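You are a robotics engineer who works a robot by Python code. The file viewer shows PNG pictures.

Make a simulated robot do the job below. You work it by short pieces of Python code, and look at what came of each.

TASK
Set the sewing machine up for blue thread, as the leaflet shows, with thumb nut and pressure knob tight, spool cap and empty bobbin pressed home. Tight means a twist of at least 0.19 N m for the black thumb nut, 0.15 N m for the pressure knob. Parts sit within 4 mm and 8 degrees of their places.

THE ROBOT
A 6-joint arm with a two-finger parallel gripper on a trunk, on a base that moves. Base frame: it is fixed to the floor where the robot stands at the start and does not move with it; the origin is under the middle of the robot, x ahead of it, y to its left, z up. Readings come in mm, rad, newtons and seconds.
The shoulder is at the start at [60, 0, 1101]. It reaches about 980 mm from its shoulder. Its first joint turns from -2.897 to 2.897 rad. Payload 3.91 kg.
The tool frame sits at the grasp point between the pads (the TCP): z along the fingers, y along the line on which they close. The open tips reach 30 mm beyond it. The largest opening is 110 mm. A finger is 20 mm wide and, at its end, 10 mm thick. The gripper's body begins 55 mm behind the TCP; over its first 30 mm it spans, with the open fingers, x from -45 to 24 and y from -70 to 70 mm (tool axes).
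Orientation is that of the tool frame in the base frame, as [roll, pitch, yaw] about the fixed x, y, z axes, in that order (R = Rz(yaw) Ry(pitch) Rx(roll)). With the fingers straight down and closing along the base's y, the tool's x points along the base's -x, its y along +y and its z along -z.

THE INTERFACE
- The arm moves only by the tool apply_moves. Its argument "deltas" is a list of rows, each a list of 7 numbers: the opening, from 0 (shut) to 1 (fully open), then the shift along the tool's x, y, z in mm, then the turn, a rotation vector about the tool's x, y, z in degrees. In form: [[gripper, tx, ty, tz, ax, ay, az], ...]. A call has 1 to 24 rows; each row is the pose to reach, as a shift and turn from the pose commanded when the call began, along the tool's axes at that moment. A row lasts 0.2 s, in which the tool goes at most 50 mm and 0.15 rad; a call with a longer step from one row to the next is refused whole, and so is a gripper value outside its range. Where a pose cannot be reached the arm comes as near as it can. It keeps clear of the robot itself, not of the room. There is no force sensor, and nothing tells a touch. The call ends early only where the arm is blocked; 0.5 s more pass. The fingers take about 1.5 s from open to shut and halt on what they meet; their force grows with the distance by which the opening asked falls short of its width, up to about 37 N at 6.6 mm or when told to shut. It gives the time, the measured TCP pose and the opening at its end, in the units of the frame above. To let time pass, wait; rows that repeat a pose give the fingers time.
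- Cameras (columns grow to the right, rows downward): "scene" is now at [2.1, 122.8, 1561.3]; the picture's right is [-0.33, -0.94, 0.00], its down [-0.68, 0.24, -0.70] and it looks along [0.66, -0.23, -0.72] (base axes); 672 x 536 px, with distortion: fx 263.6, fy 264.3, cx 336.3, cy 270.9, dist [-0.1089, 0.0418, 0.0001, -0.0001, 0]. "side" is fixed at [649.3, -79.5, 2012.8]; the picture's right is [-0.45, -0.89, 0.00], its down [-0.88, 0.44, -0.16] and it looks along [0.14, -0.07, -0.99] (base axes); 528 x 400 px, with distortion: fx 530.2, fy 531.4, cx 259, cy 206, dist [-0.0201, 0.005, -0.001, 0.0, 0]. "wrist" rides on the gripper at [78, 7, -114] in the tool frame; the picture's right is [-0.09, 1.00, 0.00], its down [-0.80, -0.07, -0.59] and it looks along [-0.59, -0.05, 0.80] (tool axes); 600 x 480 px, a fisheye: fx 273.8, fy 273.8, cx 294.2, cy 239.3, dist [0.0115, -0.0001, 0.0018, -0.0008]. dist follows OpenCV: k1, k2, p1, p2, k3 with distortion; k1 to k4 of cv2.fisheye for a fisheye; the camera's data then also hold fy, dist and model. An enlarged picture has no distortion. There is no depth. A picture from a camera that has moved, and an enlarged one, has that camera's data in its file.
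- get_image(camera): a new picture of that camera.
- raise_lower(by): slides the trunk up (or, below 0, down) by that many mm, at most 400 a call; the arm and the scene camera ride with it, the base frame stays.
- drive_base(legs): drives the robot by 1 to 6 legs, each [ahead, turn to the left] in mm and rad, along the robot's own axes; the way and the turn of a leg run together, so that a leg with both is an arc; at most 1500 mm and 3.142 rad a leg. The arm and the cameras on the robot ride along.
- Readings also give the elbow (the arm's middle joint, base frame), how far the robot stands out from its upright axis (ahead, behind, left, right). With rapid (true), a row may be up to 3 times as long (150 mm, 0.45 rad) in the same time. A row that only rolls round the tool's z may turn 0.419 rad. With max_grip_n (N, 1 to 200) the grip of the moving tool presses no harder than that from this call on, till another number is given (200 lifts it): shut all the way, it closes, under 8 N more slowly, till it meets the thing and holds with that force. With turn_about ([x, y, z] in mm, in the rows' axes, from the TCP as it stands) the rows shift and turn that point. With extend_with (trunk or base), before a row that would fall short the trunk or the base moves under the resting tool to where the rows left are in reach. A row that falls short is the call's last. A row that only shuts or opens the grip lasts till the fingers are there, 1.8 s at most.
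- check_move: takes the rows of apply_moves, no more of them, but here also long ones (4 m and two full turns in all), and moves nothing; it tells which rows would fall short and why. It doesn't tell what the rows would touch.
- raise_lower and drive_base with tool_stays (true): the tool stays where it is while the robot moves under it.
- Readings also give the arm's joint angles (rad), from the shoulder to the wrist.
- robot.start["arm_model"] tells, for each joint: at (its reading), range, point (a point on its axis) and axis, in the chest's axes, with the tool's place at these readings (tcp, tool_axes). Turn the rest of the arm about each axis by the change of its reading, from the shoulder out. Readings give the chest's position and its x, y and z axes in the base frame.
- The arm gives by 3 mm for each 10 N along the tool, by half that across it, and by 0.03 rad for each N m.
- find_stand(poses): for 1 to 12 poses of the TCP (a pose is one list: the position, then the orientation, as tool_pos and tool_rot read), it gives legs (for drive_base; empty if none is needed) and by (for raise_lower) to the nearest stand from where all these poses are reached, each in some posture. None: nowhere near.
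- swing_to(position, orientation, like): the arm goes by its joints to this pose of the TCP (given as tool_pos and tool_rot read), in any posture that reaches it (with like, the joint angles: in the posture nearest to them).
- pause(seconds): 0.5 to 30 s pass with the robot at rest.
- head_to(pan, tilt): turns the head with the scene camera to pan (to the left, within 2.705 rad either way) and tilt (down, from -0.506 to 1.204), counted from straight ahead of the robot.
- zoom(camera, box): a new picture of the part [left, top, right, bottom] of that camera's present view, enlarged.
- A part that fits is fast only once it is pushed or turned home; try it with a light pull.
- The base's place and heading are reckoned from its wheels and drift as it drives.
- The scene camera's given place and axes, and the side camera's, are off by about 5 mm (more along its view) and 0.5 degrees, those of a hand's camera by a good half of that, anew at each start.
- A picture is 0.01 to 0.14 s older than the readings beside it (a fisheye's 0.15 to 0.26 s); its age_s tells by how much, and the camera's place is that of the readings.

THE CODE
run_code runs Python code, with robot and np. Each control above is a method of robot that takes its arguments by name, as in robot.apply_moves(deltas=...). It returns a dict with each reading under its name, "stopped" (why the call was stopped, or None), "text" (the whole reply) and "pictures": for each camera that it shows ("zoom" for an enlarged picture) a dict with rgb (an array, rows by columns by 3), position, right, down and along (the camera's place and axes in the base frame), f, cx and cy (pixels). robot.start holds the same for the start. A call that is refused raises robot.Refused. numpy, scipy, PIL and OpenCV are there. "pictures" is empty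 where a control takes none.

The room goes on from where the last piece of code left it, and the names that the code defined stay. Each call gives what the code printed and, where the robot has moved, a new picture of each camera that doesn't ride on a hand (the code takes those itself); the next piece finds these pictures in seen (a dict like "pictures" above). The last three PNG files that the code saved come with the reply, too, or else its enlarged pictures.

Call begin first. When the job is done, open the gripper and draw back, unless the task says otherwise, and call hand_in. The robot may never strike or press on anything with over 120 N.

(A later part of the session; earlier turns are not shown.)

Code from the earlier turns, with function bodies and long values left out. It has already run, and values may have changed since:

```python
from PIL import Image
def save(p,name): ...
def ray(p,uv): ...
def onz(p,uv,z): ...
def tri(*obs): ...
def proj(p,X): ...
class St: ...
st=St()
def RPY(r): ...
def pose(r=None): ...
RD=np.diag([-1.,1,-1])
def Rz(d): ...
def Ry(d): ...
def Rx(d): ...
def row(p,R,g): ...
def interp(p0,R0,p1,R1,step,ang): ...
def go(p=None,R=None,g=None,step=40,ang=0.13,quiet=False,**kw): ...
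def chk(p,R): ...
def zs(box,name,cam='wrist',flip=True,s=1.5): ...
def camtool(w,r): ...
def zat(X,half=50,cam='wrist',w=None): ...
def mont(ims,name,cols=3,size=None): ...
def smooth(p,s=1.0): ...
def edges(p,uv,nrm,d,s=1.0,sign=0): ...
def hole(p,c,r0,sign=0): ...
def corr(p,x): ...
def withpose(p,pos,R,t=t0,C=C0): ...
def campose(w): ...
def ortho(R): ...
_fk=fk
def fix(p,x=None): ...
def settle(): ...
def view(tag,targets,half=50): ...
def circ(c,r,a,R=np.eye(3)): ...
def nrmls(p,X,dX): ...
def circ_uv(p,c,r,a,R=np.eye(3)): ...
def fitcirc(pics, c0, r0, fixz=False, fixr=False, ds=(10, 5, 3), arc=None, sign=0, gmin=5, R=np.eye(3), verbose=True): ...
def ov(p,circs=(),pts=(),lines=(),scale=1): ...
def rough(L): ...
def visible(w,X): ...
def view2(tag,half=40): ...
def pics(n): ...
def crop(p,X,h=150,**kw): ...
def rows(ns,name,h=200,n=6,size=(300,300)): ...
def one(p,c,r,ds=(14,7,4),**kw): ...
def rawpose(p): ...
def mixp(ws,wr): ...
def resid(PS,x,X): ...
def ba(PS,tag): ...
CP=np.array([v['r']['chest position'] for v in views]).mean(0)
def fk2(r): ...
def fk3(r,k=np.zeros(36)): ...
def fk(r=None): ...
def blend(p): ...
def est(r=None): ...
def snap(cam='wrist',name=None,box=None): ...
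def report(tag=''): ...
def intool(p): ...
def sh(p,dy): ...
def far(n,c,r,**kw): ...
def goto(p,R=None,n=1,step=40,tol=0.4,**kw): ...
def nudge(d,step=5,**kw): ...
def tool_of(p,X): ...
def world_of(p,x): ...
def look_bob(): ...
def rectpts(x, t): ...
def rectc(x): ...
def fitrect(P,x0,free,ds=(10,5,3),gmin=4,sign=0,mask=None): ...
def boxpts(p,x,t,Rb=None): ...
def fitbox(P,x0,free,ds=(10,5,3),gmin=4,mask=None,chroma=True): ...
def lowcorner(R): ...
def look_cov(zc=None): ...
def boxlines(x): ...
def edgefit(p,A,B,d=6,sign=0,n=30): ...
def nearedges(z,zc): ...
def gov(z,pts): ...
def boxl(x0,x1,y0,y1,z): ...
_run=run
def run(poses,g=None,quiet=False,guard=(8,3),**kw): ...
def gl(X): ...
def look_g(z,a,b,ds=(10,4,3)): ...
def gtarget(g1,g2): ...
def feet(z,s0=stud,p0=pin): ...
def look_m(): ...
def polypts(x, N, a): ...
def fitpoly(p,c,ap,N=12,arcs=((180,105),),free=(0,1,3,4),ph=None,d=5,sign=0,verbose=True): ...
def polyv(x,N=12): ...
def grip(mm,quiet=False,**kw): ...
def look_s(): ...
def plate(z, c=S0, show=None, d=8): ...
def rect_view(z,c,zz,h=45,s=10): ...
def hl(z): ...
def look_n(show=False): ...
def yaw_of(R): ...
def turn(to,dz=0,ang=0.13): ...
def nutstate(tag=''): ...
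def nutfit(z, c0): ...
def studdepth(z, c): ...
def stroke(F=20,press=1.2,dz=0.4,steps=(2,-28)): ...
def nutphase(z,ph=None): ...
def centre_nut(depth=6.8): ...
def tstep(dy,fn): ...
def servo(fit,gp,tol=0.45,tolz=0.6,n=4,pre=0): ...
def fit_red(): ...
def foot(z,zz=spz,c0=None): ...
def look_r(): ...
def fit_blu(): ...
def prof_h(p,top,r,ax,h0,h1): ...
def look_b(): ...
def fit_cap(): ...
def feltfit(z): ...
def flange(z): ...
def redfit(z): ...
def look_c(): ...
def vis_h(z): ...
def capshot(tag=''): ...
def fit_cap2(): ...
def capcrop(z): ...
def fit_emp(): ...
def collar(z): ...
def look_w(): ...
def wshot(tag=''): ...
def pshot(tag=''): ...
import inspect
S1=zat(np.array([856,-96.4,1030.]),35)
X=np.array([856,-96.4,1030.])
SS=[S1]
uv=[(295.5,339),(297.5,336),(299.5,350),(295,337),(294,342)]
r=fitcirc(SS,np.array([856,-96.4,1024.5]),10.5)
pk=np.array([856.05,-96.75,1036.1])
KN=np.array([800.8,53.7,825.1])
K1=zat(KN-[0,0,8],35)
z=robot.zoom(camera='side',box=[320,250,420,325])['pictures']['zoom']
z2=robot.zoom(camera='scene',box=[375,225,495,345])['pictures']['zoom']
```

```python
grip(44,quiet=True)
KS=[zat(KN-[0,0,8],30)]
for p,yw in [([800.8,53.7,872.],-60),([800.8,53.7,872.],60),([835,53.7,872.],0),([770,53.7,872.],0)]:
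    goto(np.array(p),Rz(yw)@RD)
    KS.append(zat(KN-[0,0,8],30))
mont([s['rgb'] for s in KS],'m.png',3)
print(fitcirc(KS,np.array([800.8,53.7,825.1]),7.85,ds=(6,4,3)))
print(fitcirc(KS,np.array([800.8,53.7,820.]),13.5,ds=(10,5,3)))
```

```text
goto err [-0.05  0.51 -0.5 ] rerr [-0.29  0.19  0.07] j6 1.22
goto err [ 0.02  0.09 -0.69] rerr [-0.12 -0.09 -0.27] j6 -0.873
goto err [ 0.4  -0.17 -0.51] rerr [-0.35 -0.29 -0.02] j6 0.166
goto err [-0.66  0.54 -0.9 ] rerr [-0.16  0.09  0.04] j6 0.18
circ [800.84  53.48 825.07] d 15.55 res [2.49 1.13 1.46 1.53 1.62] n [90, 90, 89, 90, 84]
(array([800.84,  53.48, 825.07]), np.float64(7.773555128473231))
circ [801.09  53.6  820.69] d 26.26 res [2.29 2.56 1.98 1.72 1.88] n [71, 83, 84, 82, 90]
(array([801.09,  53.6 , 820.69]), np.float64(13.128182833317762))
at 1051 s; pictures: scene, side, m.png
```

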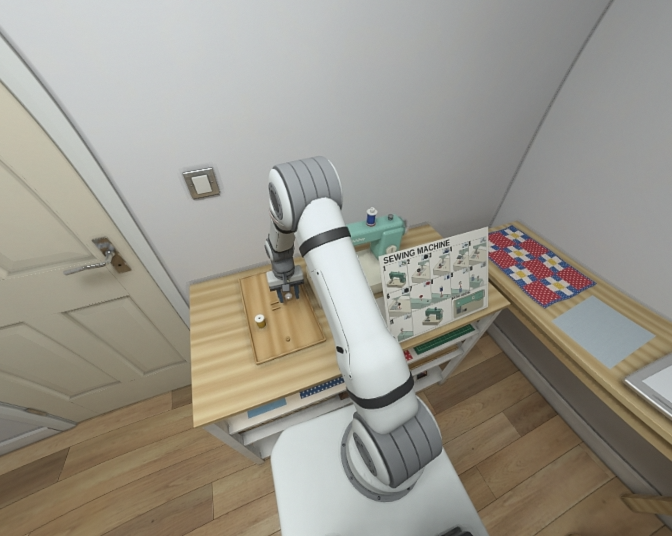

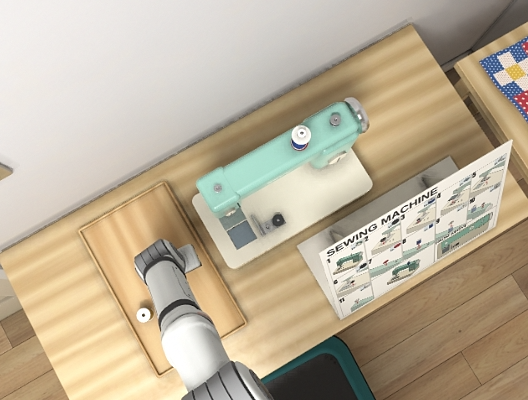

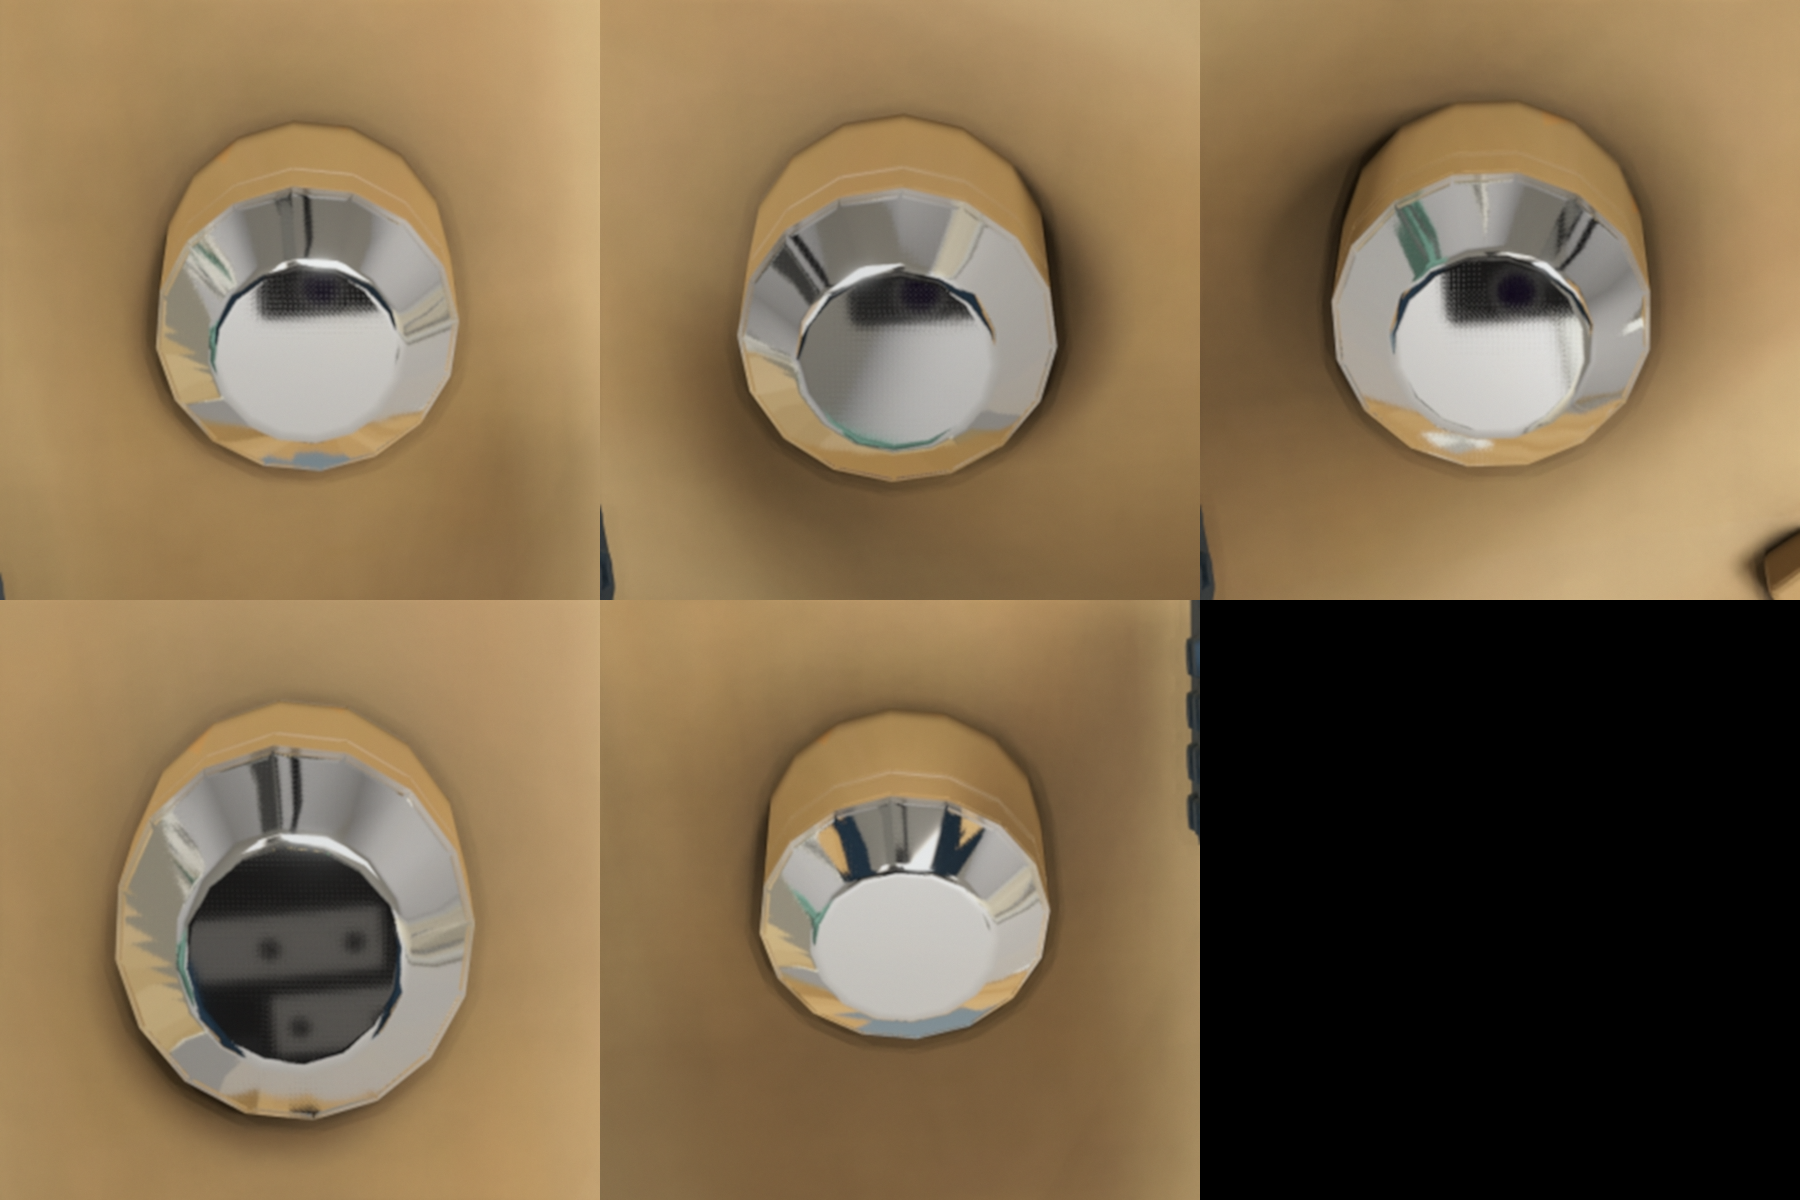

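```python
C=np.array([800.9,53.5])
def pol(s,u,z):
    X=onz(s,u,z); d=X[:2]-C; return np.round([np.hypot(*d),np.degrees(np.arctan2(d[1],d[0]))],2)
for u in [(458,321),(157,345),(292,189),(320,470)]: print(pol(KS[0],u,820.3))
for u in [(457,345),(138,335),(302,190),(293,481)]: print(pol(KS[1],u,820.3))
for u in [(474,322),(116,350),(276,148),(315,519)]: print(pol(KS[3],u,820.3))
print(tri((KS[0],(292,123)),(KS[3],(280,103)),(KS[4],(293,112))))
print(tri((KS[0],(292,168)),(KS[3],(277,133)),(KS[4],(291,172))))
print(tri((KS[0],(292,188)),(KS[3],(276,147)),(KS[4],(290,197))))
print(tri((KS[0],(458,321)),(KS[3],(474,322)),(KS[4],(450,311))))
```

```text
[13.4  86.65]
[ 12.57 -86.87]
[ 11.99 178.66]
[13.83  1.86]
[13.08 18.68]
[  13.01 -152.5 ]
[ 11.76 113.21]
[ 14.07 -66.72]
[12.8  88.51]
[ 13.04 -90.24]
[  12.3  -179.49]
[13.48  0.41]
(array([788.72,  53.66, 804.35]), array([0.17, 0.42, 0.37]))
(array([788.66,  53.64, 815.57]), array([0.24, 0.32, 0.21]))
(array([788.77,  53.62, 819.75]), array([0.29, 0.28, 0.16]))
(array([801.4 ,  66.72, 820.23]), array([0.33, 0.44, 0.29]))
at 1051 s; pictures: none, as the robot has not moved
```

```python
Rk=Rz(11.25)@RD
go(np.array([801,53.5,872.]),Rk,quiet=True)
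grip(38,quiet=True)
goto(np.array([801.0,53.5,850.]),Rk)
goto(np.array([801.0,53.5,837.5]),Rk,step=8)
def kfit(z,c0=None,verbose=True):
    # z fixed at the known heights; returns top-disc and shoulder centres
    a=fitcirc([z],np.array([800.9,53.5,825.1]) if c0 is None else c0,7.78,fixz=True,fixr=True,ds=(12,6,4),verbose=verbose)
    return a[0]
z=zat(KN-[0,0,8],35)
c=kfit(z); print(tool_of(z,c))
c2=fitcirc([z],np.array([801.,53.5,820.5]),13.0,fixz=True,ds=(10,5,3))
print(tool_of(z,c2[0]))
im=ov(z,circs=[(c,7.78),(c2[0],c2[1])])
print(type(im))
(im if isinstance(im,Image.Image) else Image.fromarray(im)).save('k2.png')
```

```text
goto err [-1.02 -0.76 -0.17] rerr [-0.09  0.14  0.15] j6 -0.031
goto err [-0.96 -0.02 -0.88] rerr [-0.1   0.17  0.09] j6 -0.028
circ [801.17  53.24 825.1 ] d 15.56 res [1.19] n [89]
[-1.   -0.56 11.67]
circ [801.14  53.18 820.5 ] d 25.68 res [0.7] n [90]
[-0.96 -0.62 16.27]
<class 'numpy.ndarray'>
at 1058 s; pictures: scene, side, k2.png
```

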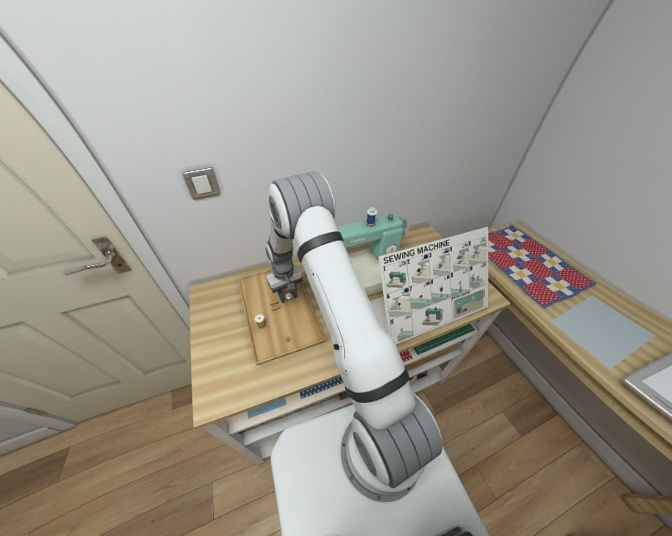

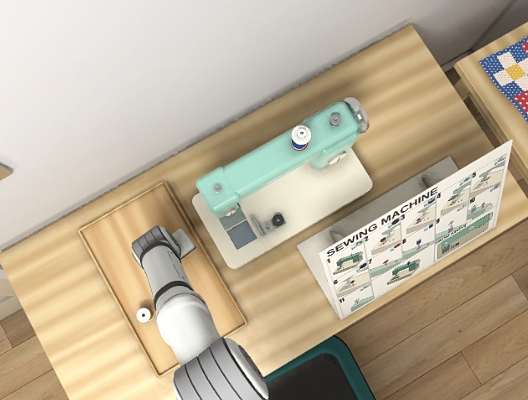

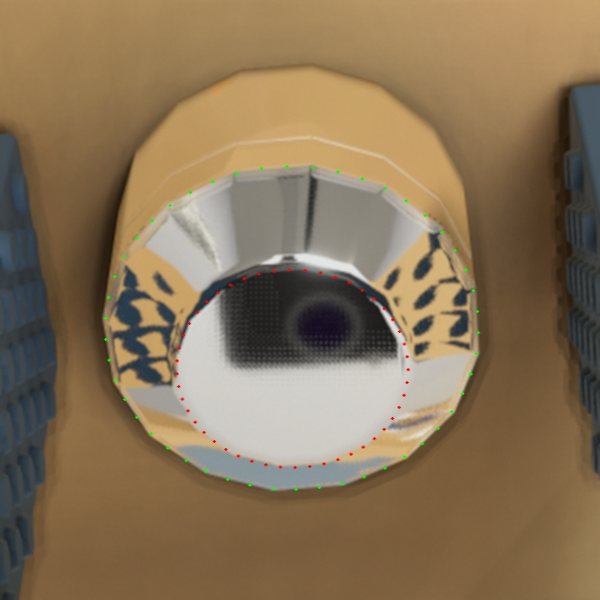

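```python
def kshoulder(z,c0,verbose=False):
    return fitcirc([z],np.array(c0,float),12.85,fixz=True,fixr=True,ds=(12,6,3),verbose=verbose)[0]
def fitk():
    z=zat(KN-[0,0,8],35); return z,kshoulder(z,[801.1,53.3,820.5])
for i in range(3):
    z,c=fitk(); t=tool_of(z,c); print(np.round(t,2))
    d=st.R@np.array([t[0],t[1]-0.2,0])
    if np.linalg.norm(d)<0.35: break
    nudge(0.7*d)
report()
grip(0,max_grip_n=8)
z,c=fitk(); print(tool_of(z,c))
Image.fromarray(ov(z,circs=[(c,12.85)])).save('k2.png')
```

```text
[-0.96 -0.62 16.27]
[ 0.01 -0.06 16.1 ]
 t 1059.2 est [801.45  53.93 836.39] err [ 0.62  1.73 -3.31] rerr [-0.09  0.14  0.16] w 38.0 j6 -0.03
width 25.1
[-0.34  0.19 15.66]
at 1061 s; pictures: scene, side, k2.png
```

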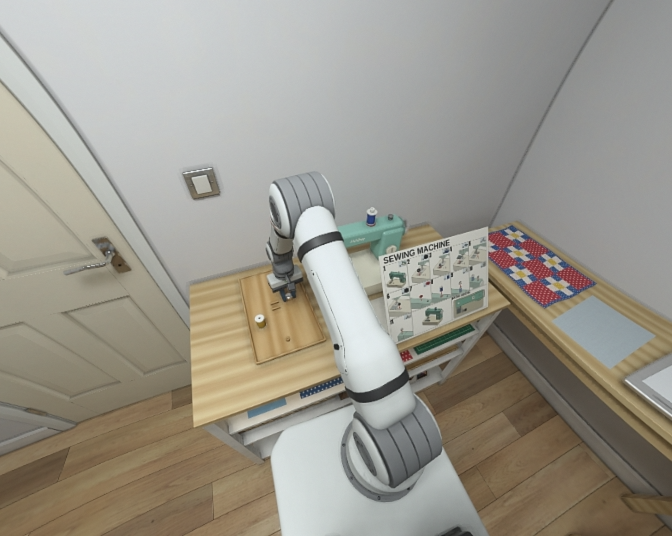

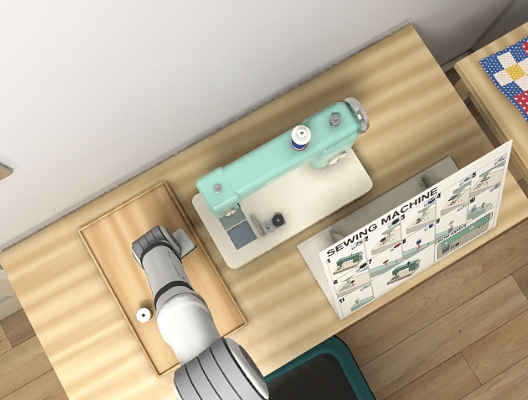

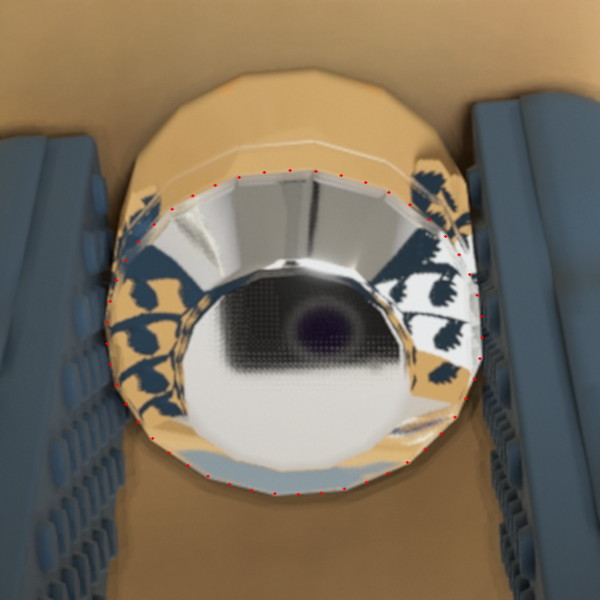

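```python
grip(0,max_grip_n=25)
z,c=fitk(); t0=tool_of(z,c); print(t0); za=z
report()
go(st.p+[0,0,40.],step=10)
zb=zat(world_of(snap(),t0+[0,0,4]),35)
def held(z,t0):
    c=kshoulder(z,world_of(z,t0)); return tool_of(z,c),c
t1,c=held(zb,t0); print(t1)
mont([za['rgb'],ov(zb,circs=[(c,12.85)])],'m.png',2)
```

```text
width 24.9
[-0.51  0.16 15.94]
 t 1062.5 est [801.66  52.87 836.71] err [ 0.83  0.67 -2.99] rerr [-0.27 -0.13  0.12] w 24.9 j6 -0.023
 t 1063.7 est [803.04  53.01 876.61] err [ 2.21  0.81 -3.09] rerr [-0.25 -0.23  0.11] w 24.9 j6 -0.024
[-0.49  0.17 15.94]
at 1064 s; pictures: scene, side, m.png
```

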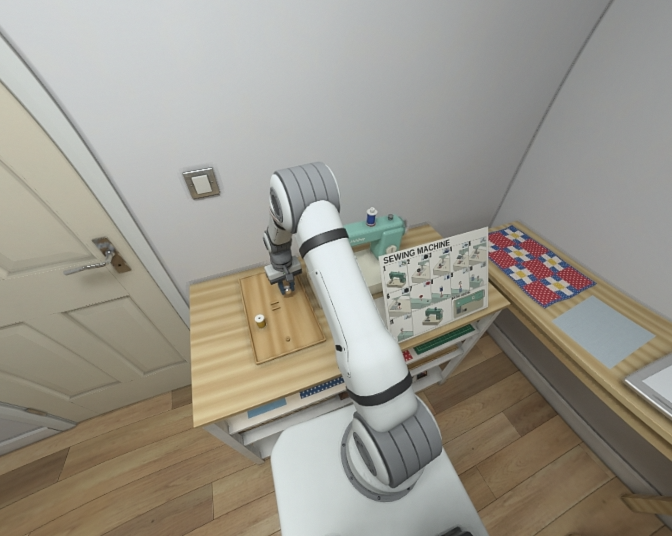

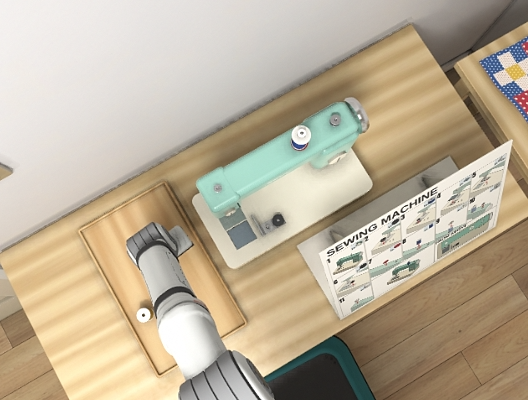

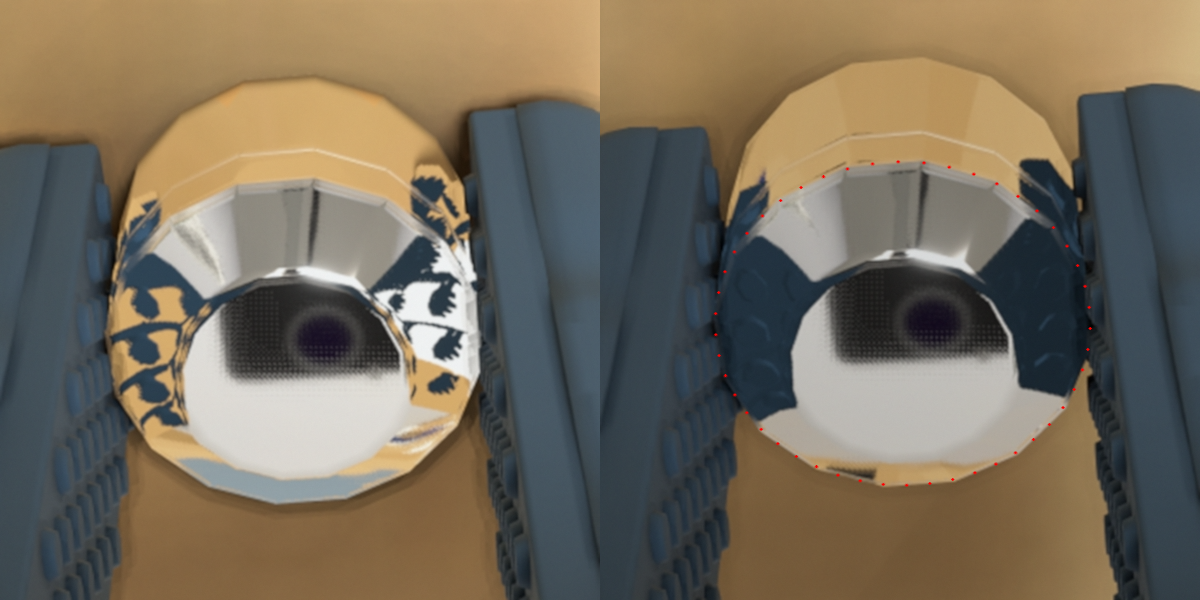

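```python
KT=np.array([-0.5,0.17,15.94])
go(np.array([795,53,1125.]),Rk)
go(np.array([856,-96.7,1125.]),Rk)
R1=Rz(140)@RD
print(chk(np.array([856,-96.7,1060.]),R1))
turn(140)
def tcp_for(R,zb):  # TCP so that knob axis is over the stud with knob bottom at zb
    o=R@np.array([KT[0],KT[1],31.3]); return np.array([pk[0],pk[1],zb])-o
goto(tcp_for(R1,1072),R1)
z=zat(np.array([856,-96.7,1050.]),45)
t,c=held(z,KT); print(t)
cc=fitcirc([z],np.array([856,-96.6,1024.45]),9.06,fixz=True,fixr=True,ds=(8,5,3))
Image.fromarray(ov(z,circs=[(c,12.85),(cc[0],9.06),(pk,2.2)])).save('k2.png')
```

```text
t 1065.6 est [ 795.1    54.16 1122.9 ] err [ 0.1   1.16 -2.1 ] rerr [-0.24 -0.12  0.14] w 24.9 j6 -0.026
 t 1067.0 est [ 855.81  -95.12 1121.32] err [-0.19  1.58 -3.68] rerr [-0.2  -0.09  0.17] w 24.9 j6 -0.286
every row is in reach
{'stopped': None, 'text': 'every row is in reach', 'every row is in reach': '', 'pictures': {}}
goto err [-0.52  0.01  1.04] rerr [-0.01  0.02 -0.22] j6 -2.532
[-0.41  0.09 15.94]
circ [ 854.28  -97.06 1024.45] d 18.12 res [1.56] n [39]
at 1073 s; pictures: scene, side, k2.png
```

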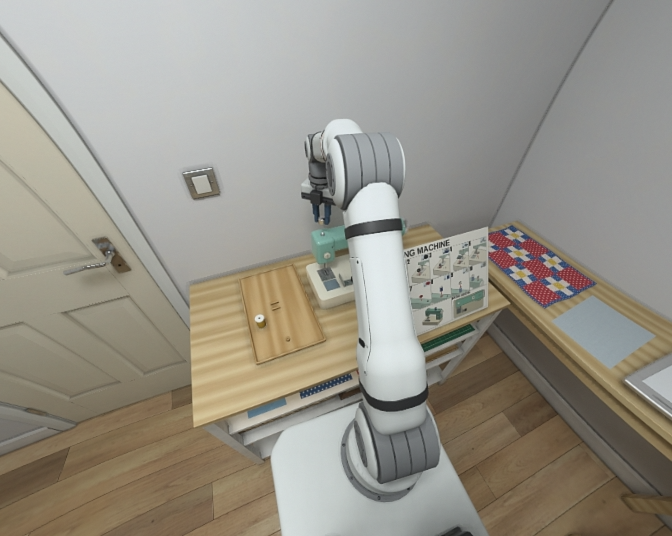

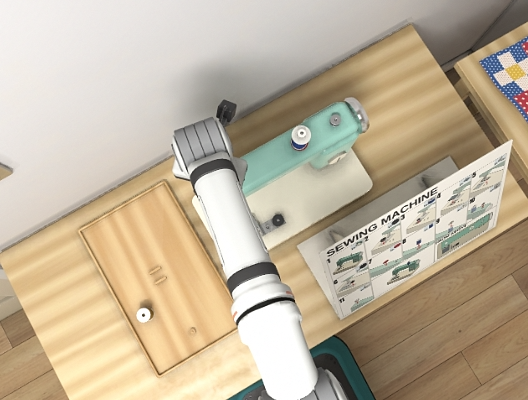

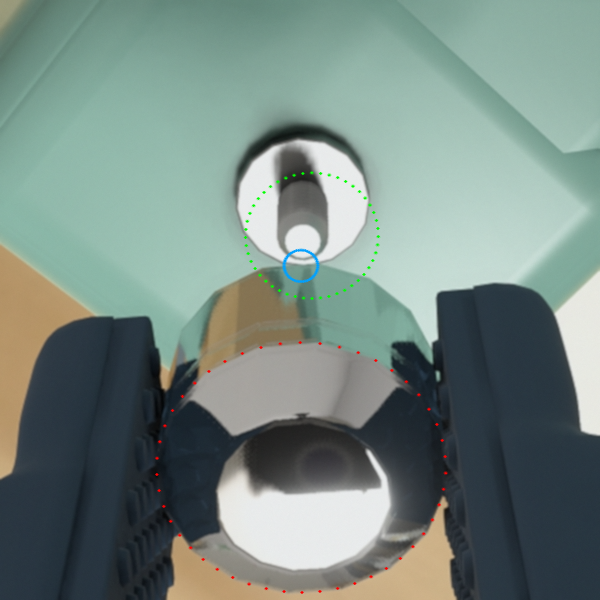

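```python
print(st.p, st.r['tool_pos'], st.r['tool_rot']); report()
print({k:v for k,v in st.r.items() if k not in('pictures','text')})
print(CP)
print(z['age_s'], z['fk'], z['rd'] if not isinstance(z['rd'],dict) else {k:v for k,v in z['rd'].items() if k not in('pictures','text')})
z2=zat(np.array([856,-96.7,1050.]),45)
print(proj(z2,pk), onz(z2,(303,241),1036.1))
Image.fromarray(ov(z2,circs=[(np.array([856,-96.6,1024.45]),9.06),(pk,2.2)])).save('k2.png')
```

```text
[ 856.32  -97.57 1105.84] [855.9, -96.3, 1104.5] [3.141, 0.0, -0.703]
 t 1073.3 est [ 856.03  -96.93 1104.34] err [-0.3   0.64 -1.5 ] rerr [-0.01  0.02 -0.22] w 24.9 j6 -2.532
{'stopped': None, 't': 1073.3, 'tool_pos': [855.9, -96.3, 1104.5], 'tool_rot': [3.141, 0.0, -0.703], 'width': 24.9, 'joint angles': [0.103, 0.613, 0.0, 1.325, 0.0, 1.204, -2.532], 'elbow': [498.3, -61.3, 1406.4], 'trunk travel left (down, up)': [-526.0, 84.0], 'robot x, y, heading': [179.6, -39.3, 0.01], 'stands out': [756.0, 260.0, 263.0, 263.0], 'chest position': [178.5, -40.9, 1100.3], 'chest axes': [[0.9999, 0.0114, -0.0002], [-0.0114, 0.9999, 0.0], [0.0002, 0.0, 1.0]], 'head pan, tilt': [-0.333, 0.799]}
[ 178.78  -41.39 1101.21]
0.175 (array([ 867.12, -107.91, 1130.3 ]), array([[ 0.76, -0.65, -0.  ],
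       [-0.65, -0.76,  0.  ],
       [-0.  , -0.  , -1.  ]])) {'stopped': None, 't': 1073.3, 'tool_pos': [855.9, -96.3, 1104.5], 'tool_rot': [3.141, 0.0, -0.703], 'width': 24.9, 'joint angles': [0.103, 0.613, 0.0, 1.325, 0.0, 1.204, -2.532], 'elbow': [498.3, -61.3, 1406.4], 'trunk travel left (down, up)': [-526.0, 84.0], 'robot x, y, heading': [179.6, -39.3, 0.01], 'stands out': [756.0, 260.0, 263.0, 263.0], 'chest position': [178.5, -40.9, 1100.3], 'chest axes': [[0.9999, 0.0114, -0.0002], [-0.0114, 0.9999, 0.0], [0.0002, 0.0, 1.0]], 'head pan, tilt': [-0.333, 0.799]}
[[300.45 265.42]] [ 858.19  -99.39 1036.1 ]
at 1073 s; pictures: k2.png
```

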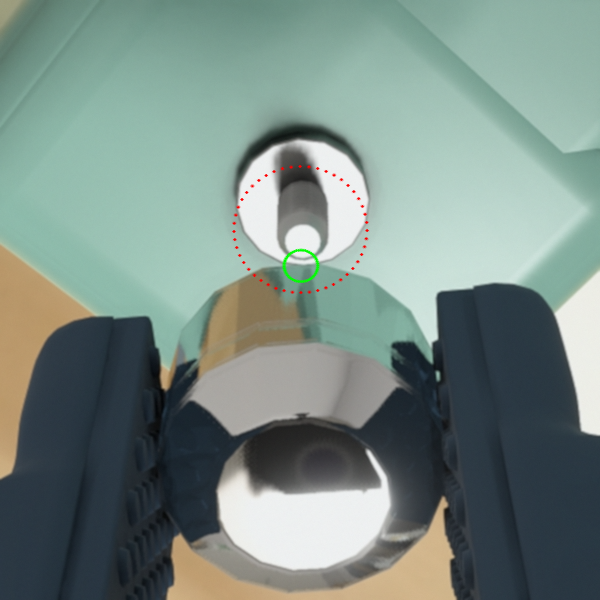

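```python
for s in SS: print(s['fk'][0], s['rd']['tool_pos'], s['position'], s['raw']['position'] if isinstance(s['raw'],dict) else s['raw'])
print(z2['fk'][0], z2['rd']['tool_pos'], z2['position'], z2['raw']['position'] if isinstance(z2['raw'],dict) else z2['raw'])
VS=[z2]
for yw in [90,30,-30,-90,-130]:
    turn(yw); 
    R=Rz(yw)@RD
    goto(tcp_for(R,1074),R)
    VS.append(zat(np.array([856,-96.7,1050.]),45))
mont([ov(v,circs=[(np.array([856,-96.6,1024.45]),9.06),(pk,2.2)]) for v in VS],'m.png',3)
```

```text
[ 855.04  -95.93 1100.22] [855.5, -95.6, 1099.9] [ 776.4   -88.12 1216.65] [ 776.5  -89.1 1213.8]
[ 895.41  -95.64 1089.69] [896.0, -95.2, 1088.7] [ 816.81  -87.66 1206.13] [ 817.5  -87.1 1203.4]
[ 856.6   -96.09 1090.31] [857.1, -96.6, 1089.9] [ 823.33  -24.67 1206.9 ] [ 823.3  -24.2 1205.3]
[ 856.11  -96.61 1090.87] [857.3, -96.9, 1091.5] [ 809.98 -160.34 1207.54] [ 810.  -159.3 1205.3]
[ 839.86  -96.27 1081.94] [841.0, -96.1, 1082.4] [ 761.15  -89.06 1198.36] [ 762.3  -89.5 1196. ]
[ 867.12 -107.91 1130.3 ] [855.9, -96.3, 1104.5] [ 922.34 -164.15 1246.87] [ 911.1 -150.7 1218.5]
GUARD 5.639623227397327 78.29772028540825 t: 1075.2
tool_pos: [857.1, -91.7, 1103.9]
tool_rot: [3.122, -0.005, -0.205]
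width: 24.9
joint angles: [0.089, 0.611, 0.0, 1.332, -0.023, 1.196, -3.007]
elbow: [500.5, -62.5, 1407.9]
out of reach, approached as far as the arm can: row 1 (row 1: joint 6 at its end (1 is at the shoulder); short by 1.0 mm and 0.122 rad)
joints allow a turn about the tool's z of: [5.934, 0.0]
trunk travel left (down, up): [-526.0, 84.0]
robot x, y, heading: [179.6, -39.3, 0.01]
stands out: [778.0, 260.0, 263.0, 263.0]
chest position: [178.4, -40.9, 1100.3]
chest axes: [[0.9999, 0.0114, -0.0002], [-0.0114, 0.9999, 0.0], [0.0002, 0.0, 1.0]]
head pan, tilt: [-0.333, 0.799]
Traceback (most recent call last):
  File "code125", line 5, in <module>
    turn(yw);
    ~~~~^^^^
  File "code68", line 7, in turn
    run([(st.p+[0,0,dz*i/n],Rz((to-y0)*i/n)@st.R) for i in range(1,n+1)],quiet=True); settle()
    ~~~^^^^^^^^^^^^^^^^^^^^^^^^^^^^^^^^^^^^^^^^^^^^^^^^^^^^^^^^^^^^^^^^^^^^^^^^^^^^^
  File "code53", line 8, in run
    print('GUARD',e,a,r['text']); raise RuntimeError('guard')
                                  ^^^^^^^^^^^^^^^^^^^^^^^^^^^
RuntimeError: guard
at 1075 s; pictures: scene, side
```

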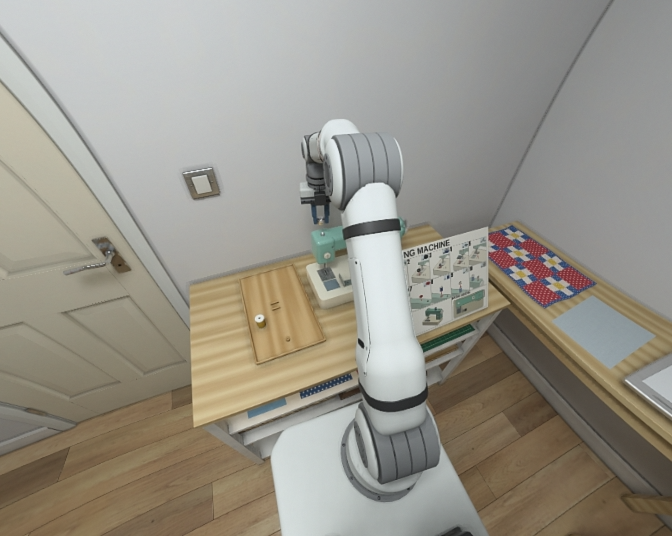

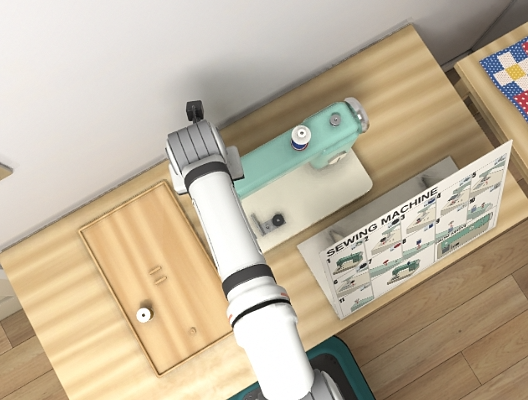

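```python
import dis,types
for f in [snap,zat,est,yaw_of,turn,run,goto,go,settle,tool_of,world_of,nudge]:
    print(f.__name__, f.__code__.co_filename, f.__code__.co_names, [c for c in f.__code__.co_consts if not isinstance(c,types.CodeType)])
print([ (a,round(yaw_of(Rz(a)@RD),1)) for a in range(-180,181,20)])
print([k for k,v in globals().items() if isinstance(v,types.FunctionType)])
print(st.p, yaw_of(st.R)); print(est())
```

```text
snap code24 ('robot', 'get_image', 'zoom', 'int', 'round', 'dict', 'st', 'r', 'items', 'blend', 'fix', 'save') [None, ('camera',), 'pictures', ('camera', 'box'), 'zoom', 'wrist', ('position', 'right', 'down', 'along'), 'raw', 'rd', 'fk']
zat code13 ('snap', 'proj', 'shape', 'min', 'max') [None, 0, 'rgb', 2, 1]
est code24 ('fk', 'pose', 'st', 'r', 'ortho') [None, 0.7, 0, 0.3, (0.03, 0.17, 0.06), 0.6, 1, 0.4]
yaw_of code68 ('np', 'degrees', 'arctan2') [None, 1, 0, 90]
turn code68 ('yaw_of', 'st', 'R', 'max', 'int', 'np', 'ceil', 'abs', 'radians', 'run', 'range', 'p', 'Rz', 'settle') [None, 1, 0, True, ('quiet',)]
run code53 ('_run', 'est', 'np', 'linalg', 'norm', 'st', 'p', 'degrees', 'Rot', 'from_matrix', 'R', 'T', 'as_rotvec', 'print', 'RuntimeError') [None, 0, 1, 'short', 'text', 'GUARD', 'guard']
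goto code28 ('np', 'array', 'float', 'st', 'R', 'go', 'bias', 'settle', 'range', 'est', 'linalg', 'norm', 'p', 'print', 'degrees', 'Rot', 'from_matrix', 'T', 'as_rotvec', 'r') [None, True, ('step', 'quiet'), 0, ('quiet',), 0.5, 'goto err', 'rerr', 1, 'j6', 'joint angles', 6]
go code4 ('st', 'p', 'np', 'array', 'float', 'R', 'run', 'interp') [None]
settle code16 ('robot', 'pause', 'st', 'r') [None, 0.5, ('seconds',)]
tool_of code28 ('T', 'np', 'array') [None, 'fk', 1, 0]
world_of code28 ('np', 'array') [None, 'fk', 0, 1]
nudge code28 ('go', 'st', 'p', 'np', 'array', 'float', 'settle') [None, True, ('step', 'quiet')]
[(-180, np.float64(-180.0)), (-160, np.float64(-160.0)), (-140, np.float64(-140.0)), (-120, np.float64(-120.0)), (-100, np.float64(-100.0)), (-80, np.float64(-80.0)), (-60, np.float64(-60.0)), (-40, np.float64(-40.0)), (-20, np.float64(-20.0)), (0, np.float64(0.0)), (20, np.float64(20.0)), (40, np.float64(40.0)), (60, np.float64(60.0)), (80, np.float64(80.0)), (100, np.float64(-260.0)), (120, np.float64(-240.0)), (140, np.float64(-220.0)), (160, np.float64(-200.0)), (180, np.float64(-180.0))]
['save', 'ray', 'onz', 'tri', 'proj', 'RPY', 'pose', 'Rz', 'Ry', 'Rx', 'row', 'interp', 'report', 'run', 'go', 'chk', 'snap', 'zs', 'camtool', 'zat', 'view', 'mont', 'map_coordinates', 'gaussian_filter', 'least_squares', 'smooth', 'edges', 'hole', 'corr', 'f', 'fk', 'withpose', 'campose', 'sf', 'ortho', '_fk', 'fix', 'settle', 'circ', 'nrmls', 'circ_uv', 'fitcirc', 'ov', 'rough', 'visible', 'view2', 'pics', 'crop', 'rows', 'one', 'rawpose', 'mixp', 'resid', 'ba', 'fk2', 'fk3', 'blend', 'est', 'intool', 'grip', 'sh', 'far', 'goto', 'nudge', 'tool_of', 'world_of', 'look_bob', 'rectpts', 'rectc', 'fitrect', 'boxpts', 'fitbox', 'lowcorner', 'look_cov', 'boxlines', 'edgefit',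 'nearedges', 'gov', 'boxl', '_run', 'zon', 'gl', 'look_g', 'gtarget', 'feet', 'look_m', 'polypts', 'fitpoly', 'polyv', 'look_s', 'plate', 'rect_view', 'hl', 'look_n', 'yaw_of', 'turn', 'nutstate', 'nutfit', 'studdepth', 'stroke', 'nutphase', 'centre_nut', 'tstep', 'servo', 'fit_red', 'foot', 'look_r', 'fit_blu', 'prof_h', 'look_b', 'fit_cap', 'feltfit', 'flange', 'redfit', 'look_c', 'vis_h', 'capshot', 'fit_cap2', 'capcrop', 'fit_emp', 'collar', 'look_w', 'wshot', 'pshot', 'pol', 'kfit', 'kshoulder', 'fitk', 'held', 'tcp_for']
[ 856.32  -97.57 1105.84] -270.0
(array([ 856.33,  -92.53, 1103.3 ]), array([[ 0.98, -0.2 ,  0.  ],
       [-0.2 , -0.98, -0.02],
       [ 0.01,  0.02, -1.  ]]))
at 1075 s; pictures: none, as the robot has not moved
```

```python
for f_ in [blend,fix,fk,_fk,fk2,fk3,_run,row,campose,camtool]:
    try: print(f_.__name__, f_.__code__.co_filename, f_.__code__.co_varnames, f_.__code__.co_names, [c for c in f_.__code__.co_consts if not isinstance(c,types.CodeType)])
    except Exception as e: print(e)
dis.dis(blend)
print(zb['fk'][0],zb['rd']['tool_pos'])
```

```text
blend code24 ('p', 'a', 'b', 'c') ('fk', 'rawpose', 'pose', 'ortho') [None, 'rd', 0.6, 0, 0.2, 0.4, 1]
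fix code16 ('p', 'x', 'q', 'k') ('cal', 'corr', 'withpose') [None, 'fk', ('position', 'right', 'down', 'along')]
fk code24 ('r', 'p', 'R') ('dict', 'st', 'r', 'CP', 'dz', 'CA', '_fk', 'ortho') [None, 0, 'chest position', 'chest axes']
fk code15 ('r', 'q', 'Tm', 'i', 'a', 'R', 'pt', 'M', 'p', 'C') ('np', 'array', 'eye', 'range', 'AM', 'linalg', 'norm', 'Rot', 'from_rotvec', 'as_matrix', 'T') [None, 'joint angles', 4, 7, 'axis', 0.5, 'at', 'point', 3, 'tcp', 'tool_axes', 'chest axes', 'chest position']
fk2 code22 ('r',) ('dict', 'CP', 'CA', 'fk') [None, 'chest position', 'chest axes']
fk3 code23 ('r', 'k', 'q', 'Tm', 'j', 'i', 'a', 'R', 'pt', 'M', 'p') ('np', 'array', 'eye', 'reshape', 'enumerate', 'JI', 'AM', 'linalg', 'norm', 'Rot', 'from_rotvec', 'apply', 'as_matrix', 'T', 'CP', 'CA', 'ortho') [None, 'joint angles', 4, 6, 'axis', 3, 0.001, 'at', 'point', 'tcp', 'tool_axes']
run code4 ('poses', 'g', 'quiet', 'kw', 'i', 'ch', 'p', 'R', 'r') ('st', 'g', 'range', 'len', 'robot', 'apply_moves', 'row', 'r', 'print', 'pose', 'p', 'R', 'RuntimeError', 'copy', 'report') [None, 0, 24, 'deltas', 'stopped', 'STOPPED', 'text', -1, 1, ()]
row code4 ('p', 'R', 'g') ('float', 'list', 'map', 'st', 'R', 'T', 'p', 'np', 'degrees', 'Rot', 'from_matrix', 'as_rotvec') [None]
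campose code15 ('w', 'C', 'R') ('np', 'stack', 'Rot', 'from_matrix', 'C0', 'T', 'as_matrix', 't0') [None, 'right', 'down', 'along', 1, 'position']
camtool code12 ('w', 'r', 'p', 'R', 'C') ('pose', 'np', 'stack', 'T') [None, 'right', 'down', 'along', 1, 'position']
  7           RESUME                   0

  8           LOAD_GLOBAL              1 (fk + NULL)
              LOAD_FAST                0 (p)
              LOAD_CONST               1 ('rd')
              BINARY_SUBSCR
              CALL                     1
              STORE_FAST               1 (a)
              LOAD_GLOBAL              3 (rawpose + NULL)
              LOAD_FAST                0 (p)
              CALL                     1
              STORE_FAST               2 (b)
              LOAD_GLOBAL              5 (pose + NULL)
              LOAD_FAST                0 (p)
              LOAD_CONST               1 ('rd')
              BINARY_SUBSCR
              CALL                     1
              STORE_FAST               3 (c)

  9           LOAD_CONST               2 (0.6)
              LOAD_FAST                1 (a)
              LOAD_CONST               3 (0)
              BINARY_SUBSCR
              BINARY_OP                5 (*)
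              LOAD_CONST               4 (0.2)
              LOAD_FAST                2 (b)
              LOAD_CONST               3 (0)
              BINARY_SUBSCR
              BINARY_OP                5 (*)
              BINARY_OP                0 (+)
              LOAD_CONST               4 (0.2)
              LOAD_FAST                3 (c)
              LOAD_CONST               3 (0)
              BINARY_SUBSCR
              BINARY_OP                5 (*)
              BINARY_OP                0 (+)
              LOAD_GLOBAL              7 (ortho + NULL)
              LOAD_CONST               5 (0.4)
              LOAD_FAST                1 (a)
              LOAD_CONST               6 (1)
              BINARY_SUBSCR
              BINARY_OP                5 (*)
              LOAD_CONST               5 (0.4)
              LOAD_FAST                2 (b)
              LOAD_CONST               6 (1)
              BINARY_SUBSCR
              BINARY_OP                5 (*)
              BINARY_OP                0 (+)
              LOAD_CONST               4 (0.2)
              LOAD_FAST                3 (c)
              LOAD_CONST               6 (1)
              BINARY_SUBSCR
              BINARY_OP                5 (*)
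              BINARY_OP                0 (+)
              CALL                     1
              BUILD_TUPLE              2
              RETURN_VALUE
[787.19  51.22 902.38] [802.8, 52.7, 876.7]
at 1075 s; pictures: none, as the robot has not moved
```

```python
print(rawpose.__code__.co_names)
KT0=np.array(t0)
sol=[]
for s in SS+KS:
    t0=np.zeros(3); b0=blend(s)[0]
    Rr=rawpose(s)[1]
    sol.append(Rr.T@((b0-s['fk'][0])/0.2))
print(np.round(sol,2))
t0=np.mean(sol,0)
print(t0, blend(SS[0])[0], SS[0]['fk'][0], blend(z2)[0])
mine={'X','T','r','C','uv','SS','S1','KN','K1','z','z2','KS','Rk','c','c2','im','t','d','i','p','yw','u','za','zb','t0','t1','KT','R1','cc','s','VS','f','f_','w','pol','kfit','held','fitk','R','Rr','b0','sol'}
def gl_(fn):
    out=set()
    def rec(co):
        for ins in dis.get_instructions(co):
            if ins.opname in('LOAD_GLOBAL','LOAD_NAME'): out.add(ins.argval)
        for k in co.co_consts:
            if isinstance(k,types.CodeType): rec(k)
    rec(fn.__code__); return out
for n_ in ['snap','zat','est','fk','_fk','fix','blend','rawpose','corr','withpose','proj','onz','ray','tri','fitcirc','fitpoly','polyv','ov','goto','go','run','_run','row','interp','grip','nudge','report','settle','tool_of','world_of','turn','mont','chk','circ','circ_uv','edges','pose']:
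    print(n_, gl_(globals()[n_])&mine, end='; ')
def yaw_of(R):
    return float(np.degrees(np.arctan2(-R[1,0],-R[0,0])))
print([ (a,round(yaw_of(Rz(a)@RD),1)) for a in range(-170,171,40)])
```

```text
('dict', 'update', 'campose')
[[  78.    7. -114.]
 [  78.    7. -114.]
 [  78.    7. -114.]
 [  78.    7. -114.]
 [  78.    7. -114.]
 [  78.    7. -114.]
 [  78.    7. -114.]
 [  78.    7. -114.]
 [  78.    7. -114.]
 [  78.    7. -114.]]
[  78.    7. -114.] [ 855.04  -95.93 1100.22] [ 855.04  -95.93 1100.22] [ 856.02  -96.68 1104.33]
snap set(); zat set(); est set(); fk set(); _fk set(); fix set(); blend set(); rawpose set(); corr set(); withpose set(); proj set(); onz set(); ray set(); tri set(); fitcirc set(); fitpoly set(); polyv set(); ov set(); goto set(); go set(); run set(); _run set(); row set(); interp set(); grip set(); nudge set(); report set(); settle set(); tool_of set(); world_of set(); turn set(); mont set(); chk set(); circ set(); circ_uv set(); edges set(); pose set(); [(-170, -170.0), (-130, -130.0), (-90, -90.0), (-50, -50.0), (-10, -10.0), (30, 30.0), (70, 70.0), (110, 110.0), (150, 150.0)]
at 1075 s; pictures: none, as the robot has not moved
```

```python
settle()
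ep,eR=est(); st.p=ep.copy(); st.R=eR.copy()
print(ep, yaw_of(eR))
go(np.array([856,-96.7,1112.]),Rz(135)@RD,quiet=True); settle(); report()
turn(60); report()
turn(0); report()
turn(135); report()
```

```text
[ 856.19  -92.55 1103.33] 168.29230597164826
 t 1077.6 est [ 856.37  -97.48 1112.48] err [ 0.37 -0.78  0.48] rerr [-0.21 -0.14  0.3 ] w 24.9 j6 -2.452
 t 1080.7 est [ 856.73  -98.18 1112.37] err [ 0.73 -1.48  0.37] rerr [ 0.06 -0.22 -0.01] w 24.9 j6 -1.141
 t 1083.3 est [ 856.35  -97.48 1111.95] err [ 0.35 -0.78 -0.05] rerr [ 0.25 -0.26  0.15] w 24.9 j6 -0.098
 t 1088.1 est [ 855.52  -97.82 1111.23] err [-0.48 -1.12 -0.77] rerr [ 0.19 -0.12 -0.06] w 24.9 j6 -2.449
at 1088 s; pictures: scene, side
```

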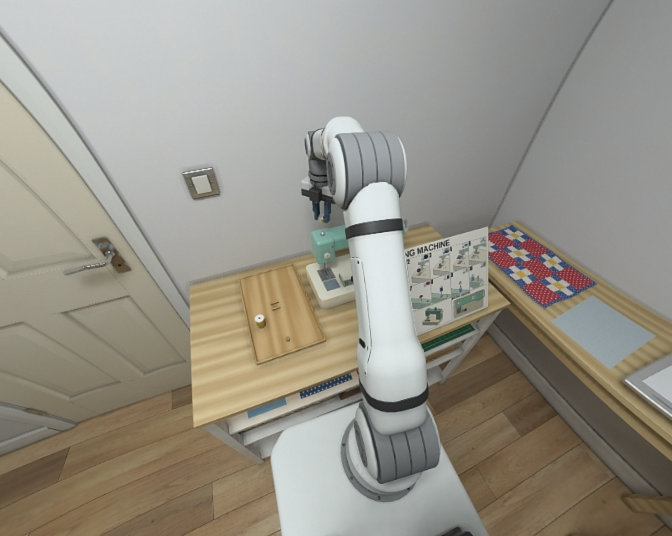

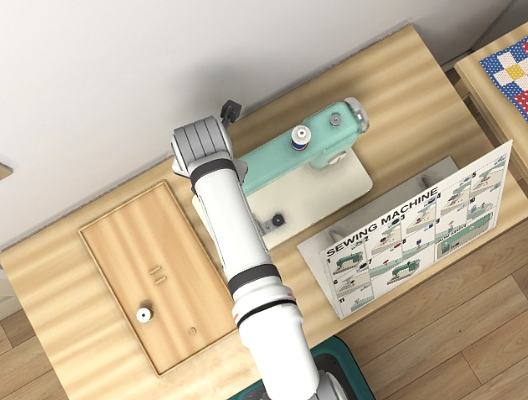

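```python
st.p=st.p+np.array([0.2,-1.9,2.3])
R1=Rz(135)@RD
goto(tcp_for(R1,1072),R1)
def kshot(half=45):
    z=zat(np.array([856,-96.7,min(1050,est()[0][2]-25)]),half)
    return z
z=kshot()
tk,ck=held(z,KT); print('knob in tool',tk)
cc=fitcirc([z],np.array([856,-96.6,1024.45]),9.06,fixz=True,fixr=True,ds=(8,5,3))
cs=fitcirc([z],pk,2.3,fixz=True,ds=(6,4,3))
print('knob bottom',world_of(z,[tk[0],tk[1],31.3]))
Image.fromarray(ov(z,circs=[(ck,12.85),(cc[0],9.06),(pk,2.2)])).save('k2.png')
```

```text
goto err [-0.61  1.13 -0.3 ] rerr [ 0.14 -0.11 -0.13] j6 -2.447
knob in tool [-0.54  0.16 15.94]
circ [ 856.59  -96.42 1024.45] d 18.12 res [2.24] n [63]
circ [ 855.43  -97.26 1036.1 ] d 4.44 res [0.89] n [90]
knob bottom [ 855.55  -96.07 1071.69]
at 1090 s; pictures: scene, side, k2.png
```

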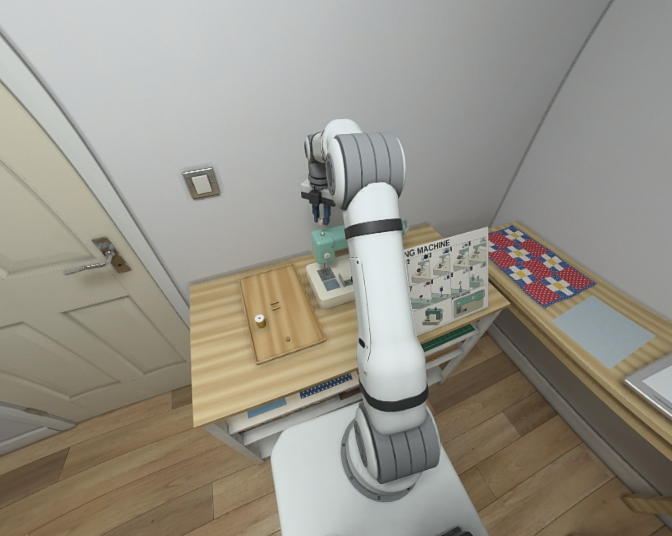

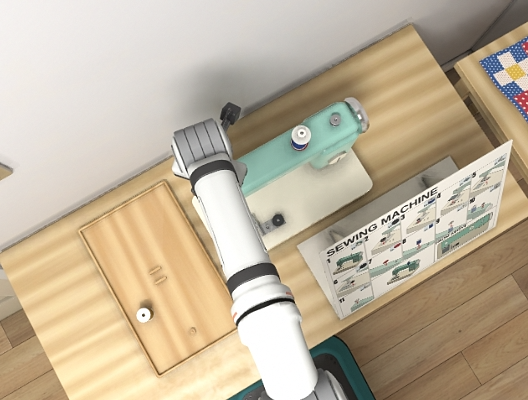

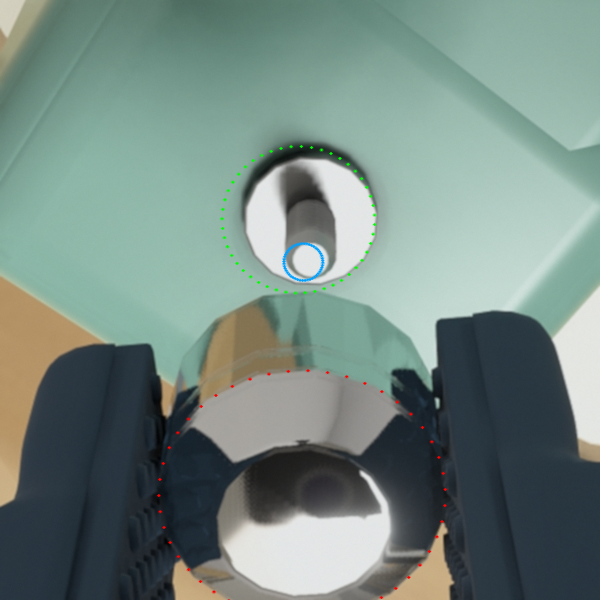

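```python
cl=fitcirc(SS,np.array([856,-96.7,1025.]),7.9,ds=(5,4,3)); print(cl)
cs0=fitcirc(SS,pk,2.0,ds=(4,3,2)); print(cs0)
cc=fitcirc([z],np.array([855.4,-97.2,cl[0][2]]),cl[1],fixz=True,fixr=True,ds=(8,5,3))
cs=fitcirc([z],np.array([855.4,-97.2,1036.1]),cs0[1],fixz=True,fixr=True,ds=(4,3,2))
mont([ov(SS[0],circs=[cl,cs0]),ov(SS[1],circs=[cl,cs0]),ov(z,circs=[cc,cs])],'m.png',3)
```

```text
circ [ 856.17  -96.81 1024.92] d 15.86 res [1.46 1.74 1.53 1.89 0.47] n [90, 90, 90, 90, 88]
(array([ 856.17,  -96.81, 1024.92]), np.float64(7.931559684865871))
circ [ 855.96  -96.88 1036.41] d 4.12 res [1.3  1.19 1.38 1.   0.86] n [90, 83, 70, 90, 90]
(array([ 855.96,  -96.88, 1036.41]), np.float64(2.057642938763136))
circ [ 855.52  -97.22 1024.92] d 15.86 res [1.86] n [90]
circ [ 855.56  -97.46 1036.1 ] d 4.12 res [0.46] n [90]
at 1090 s; pictures: m.png
```

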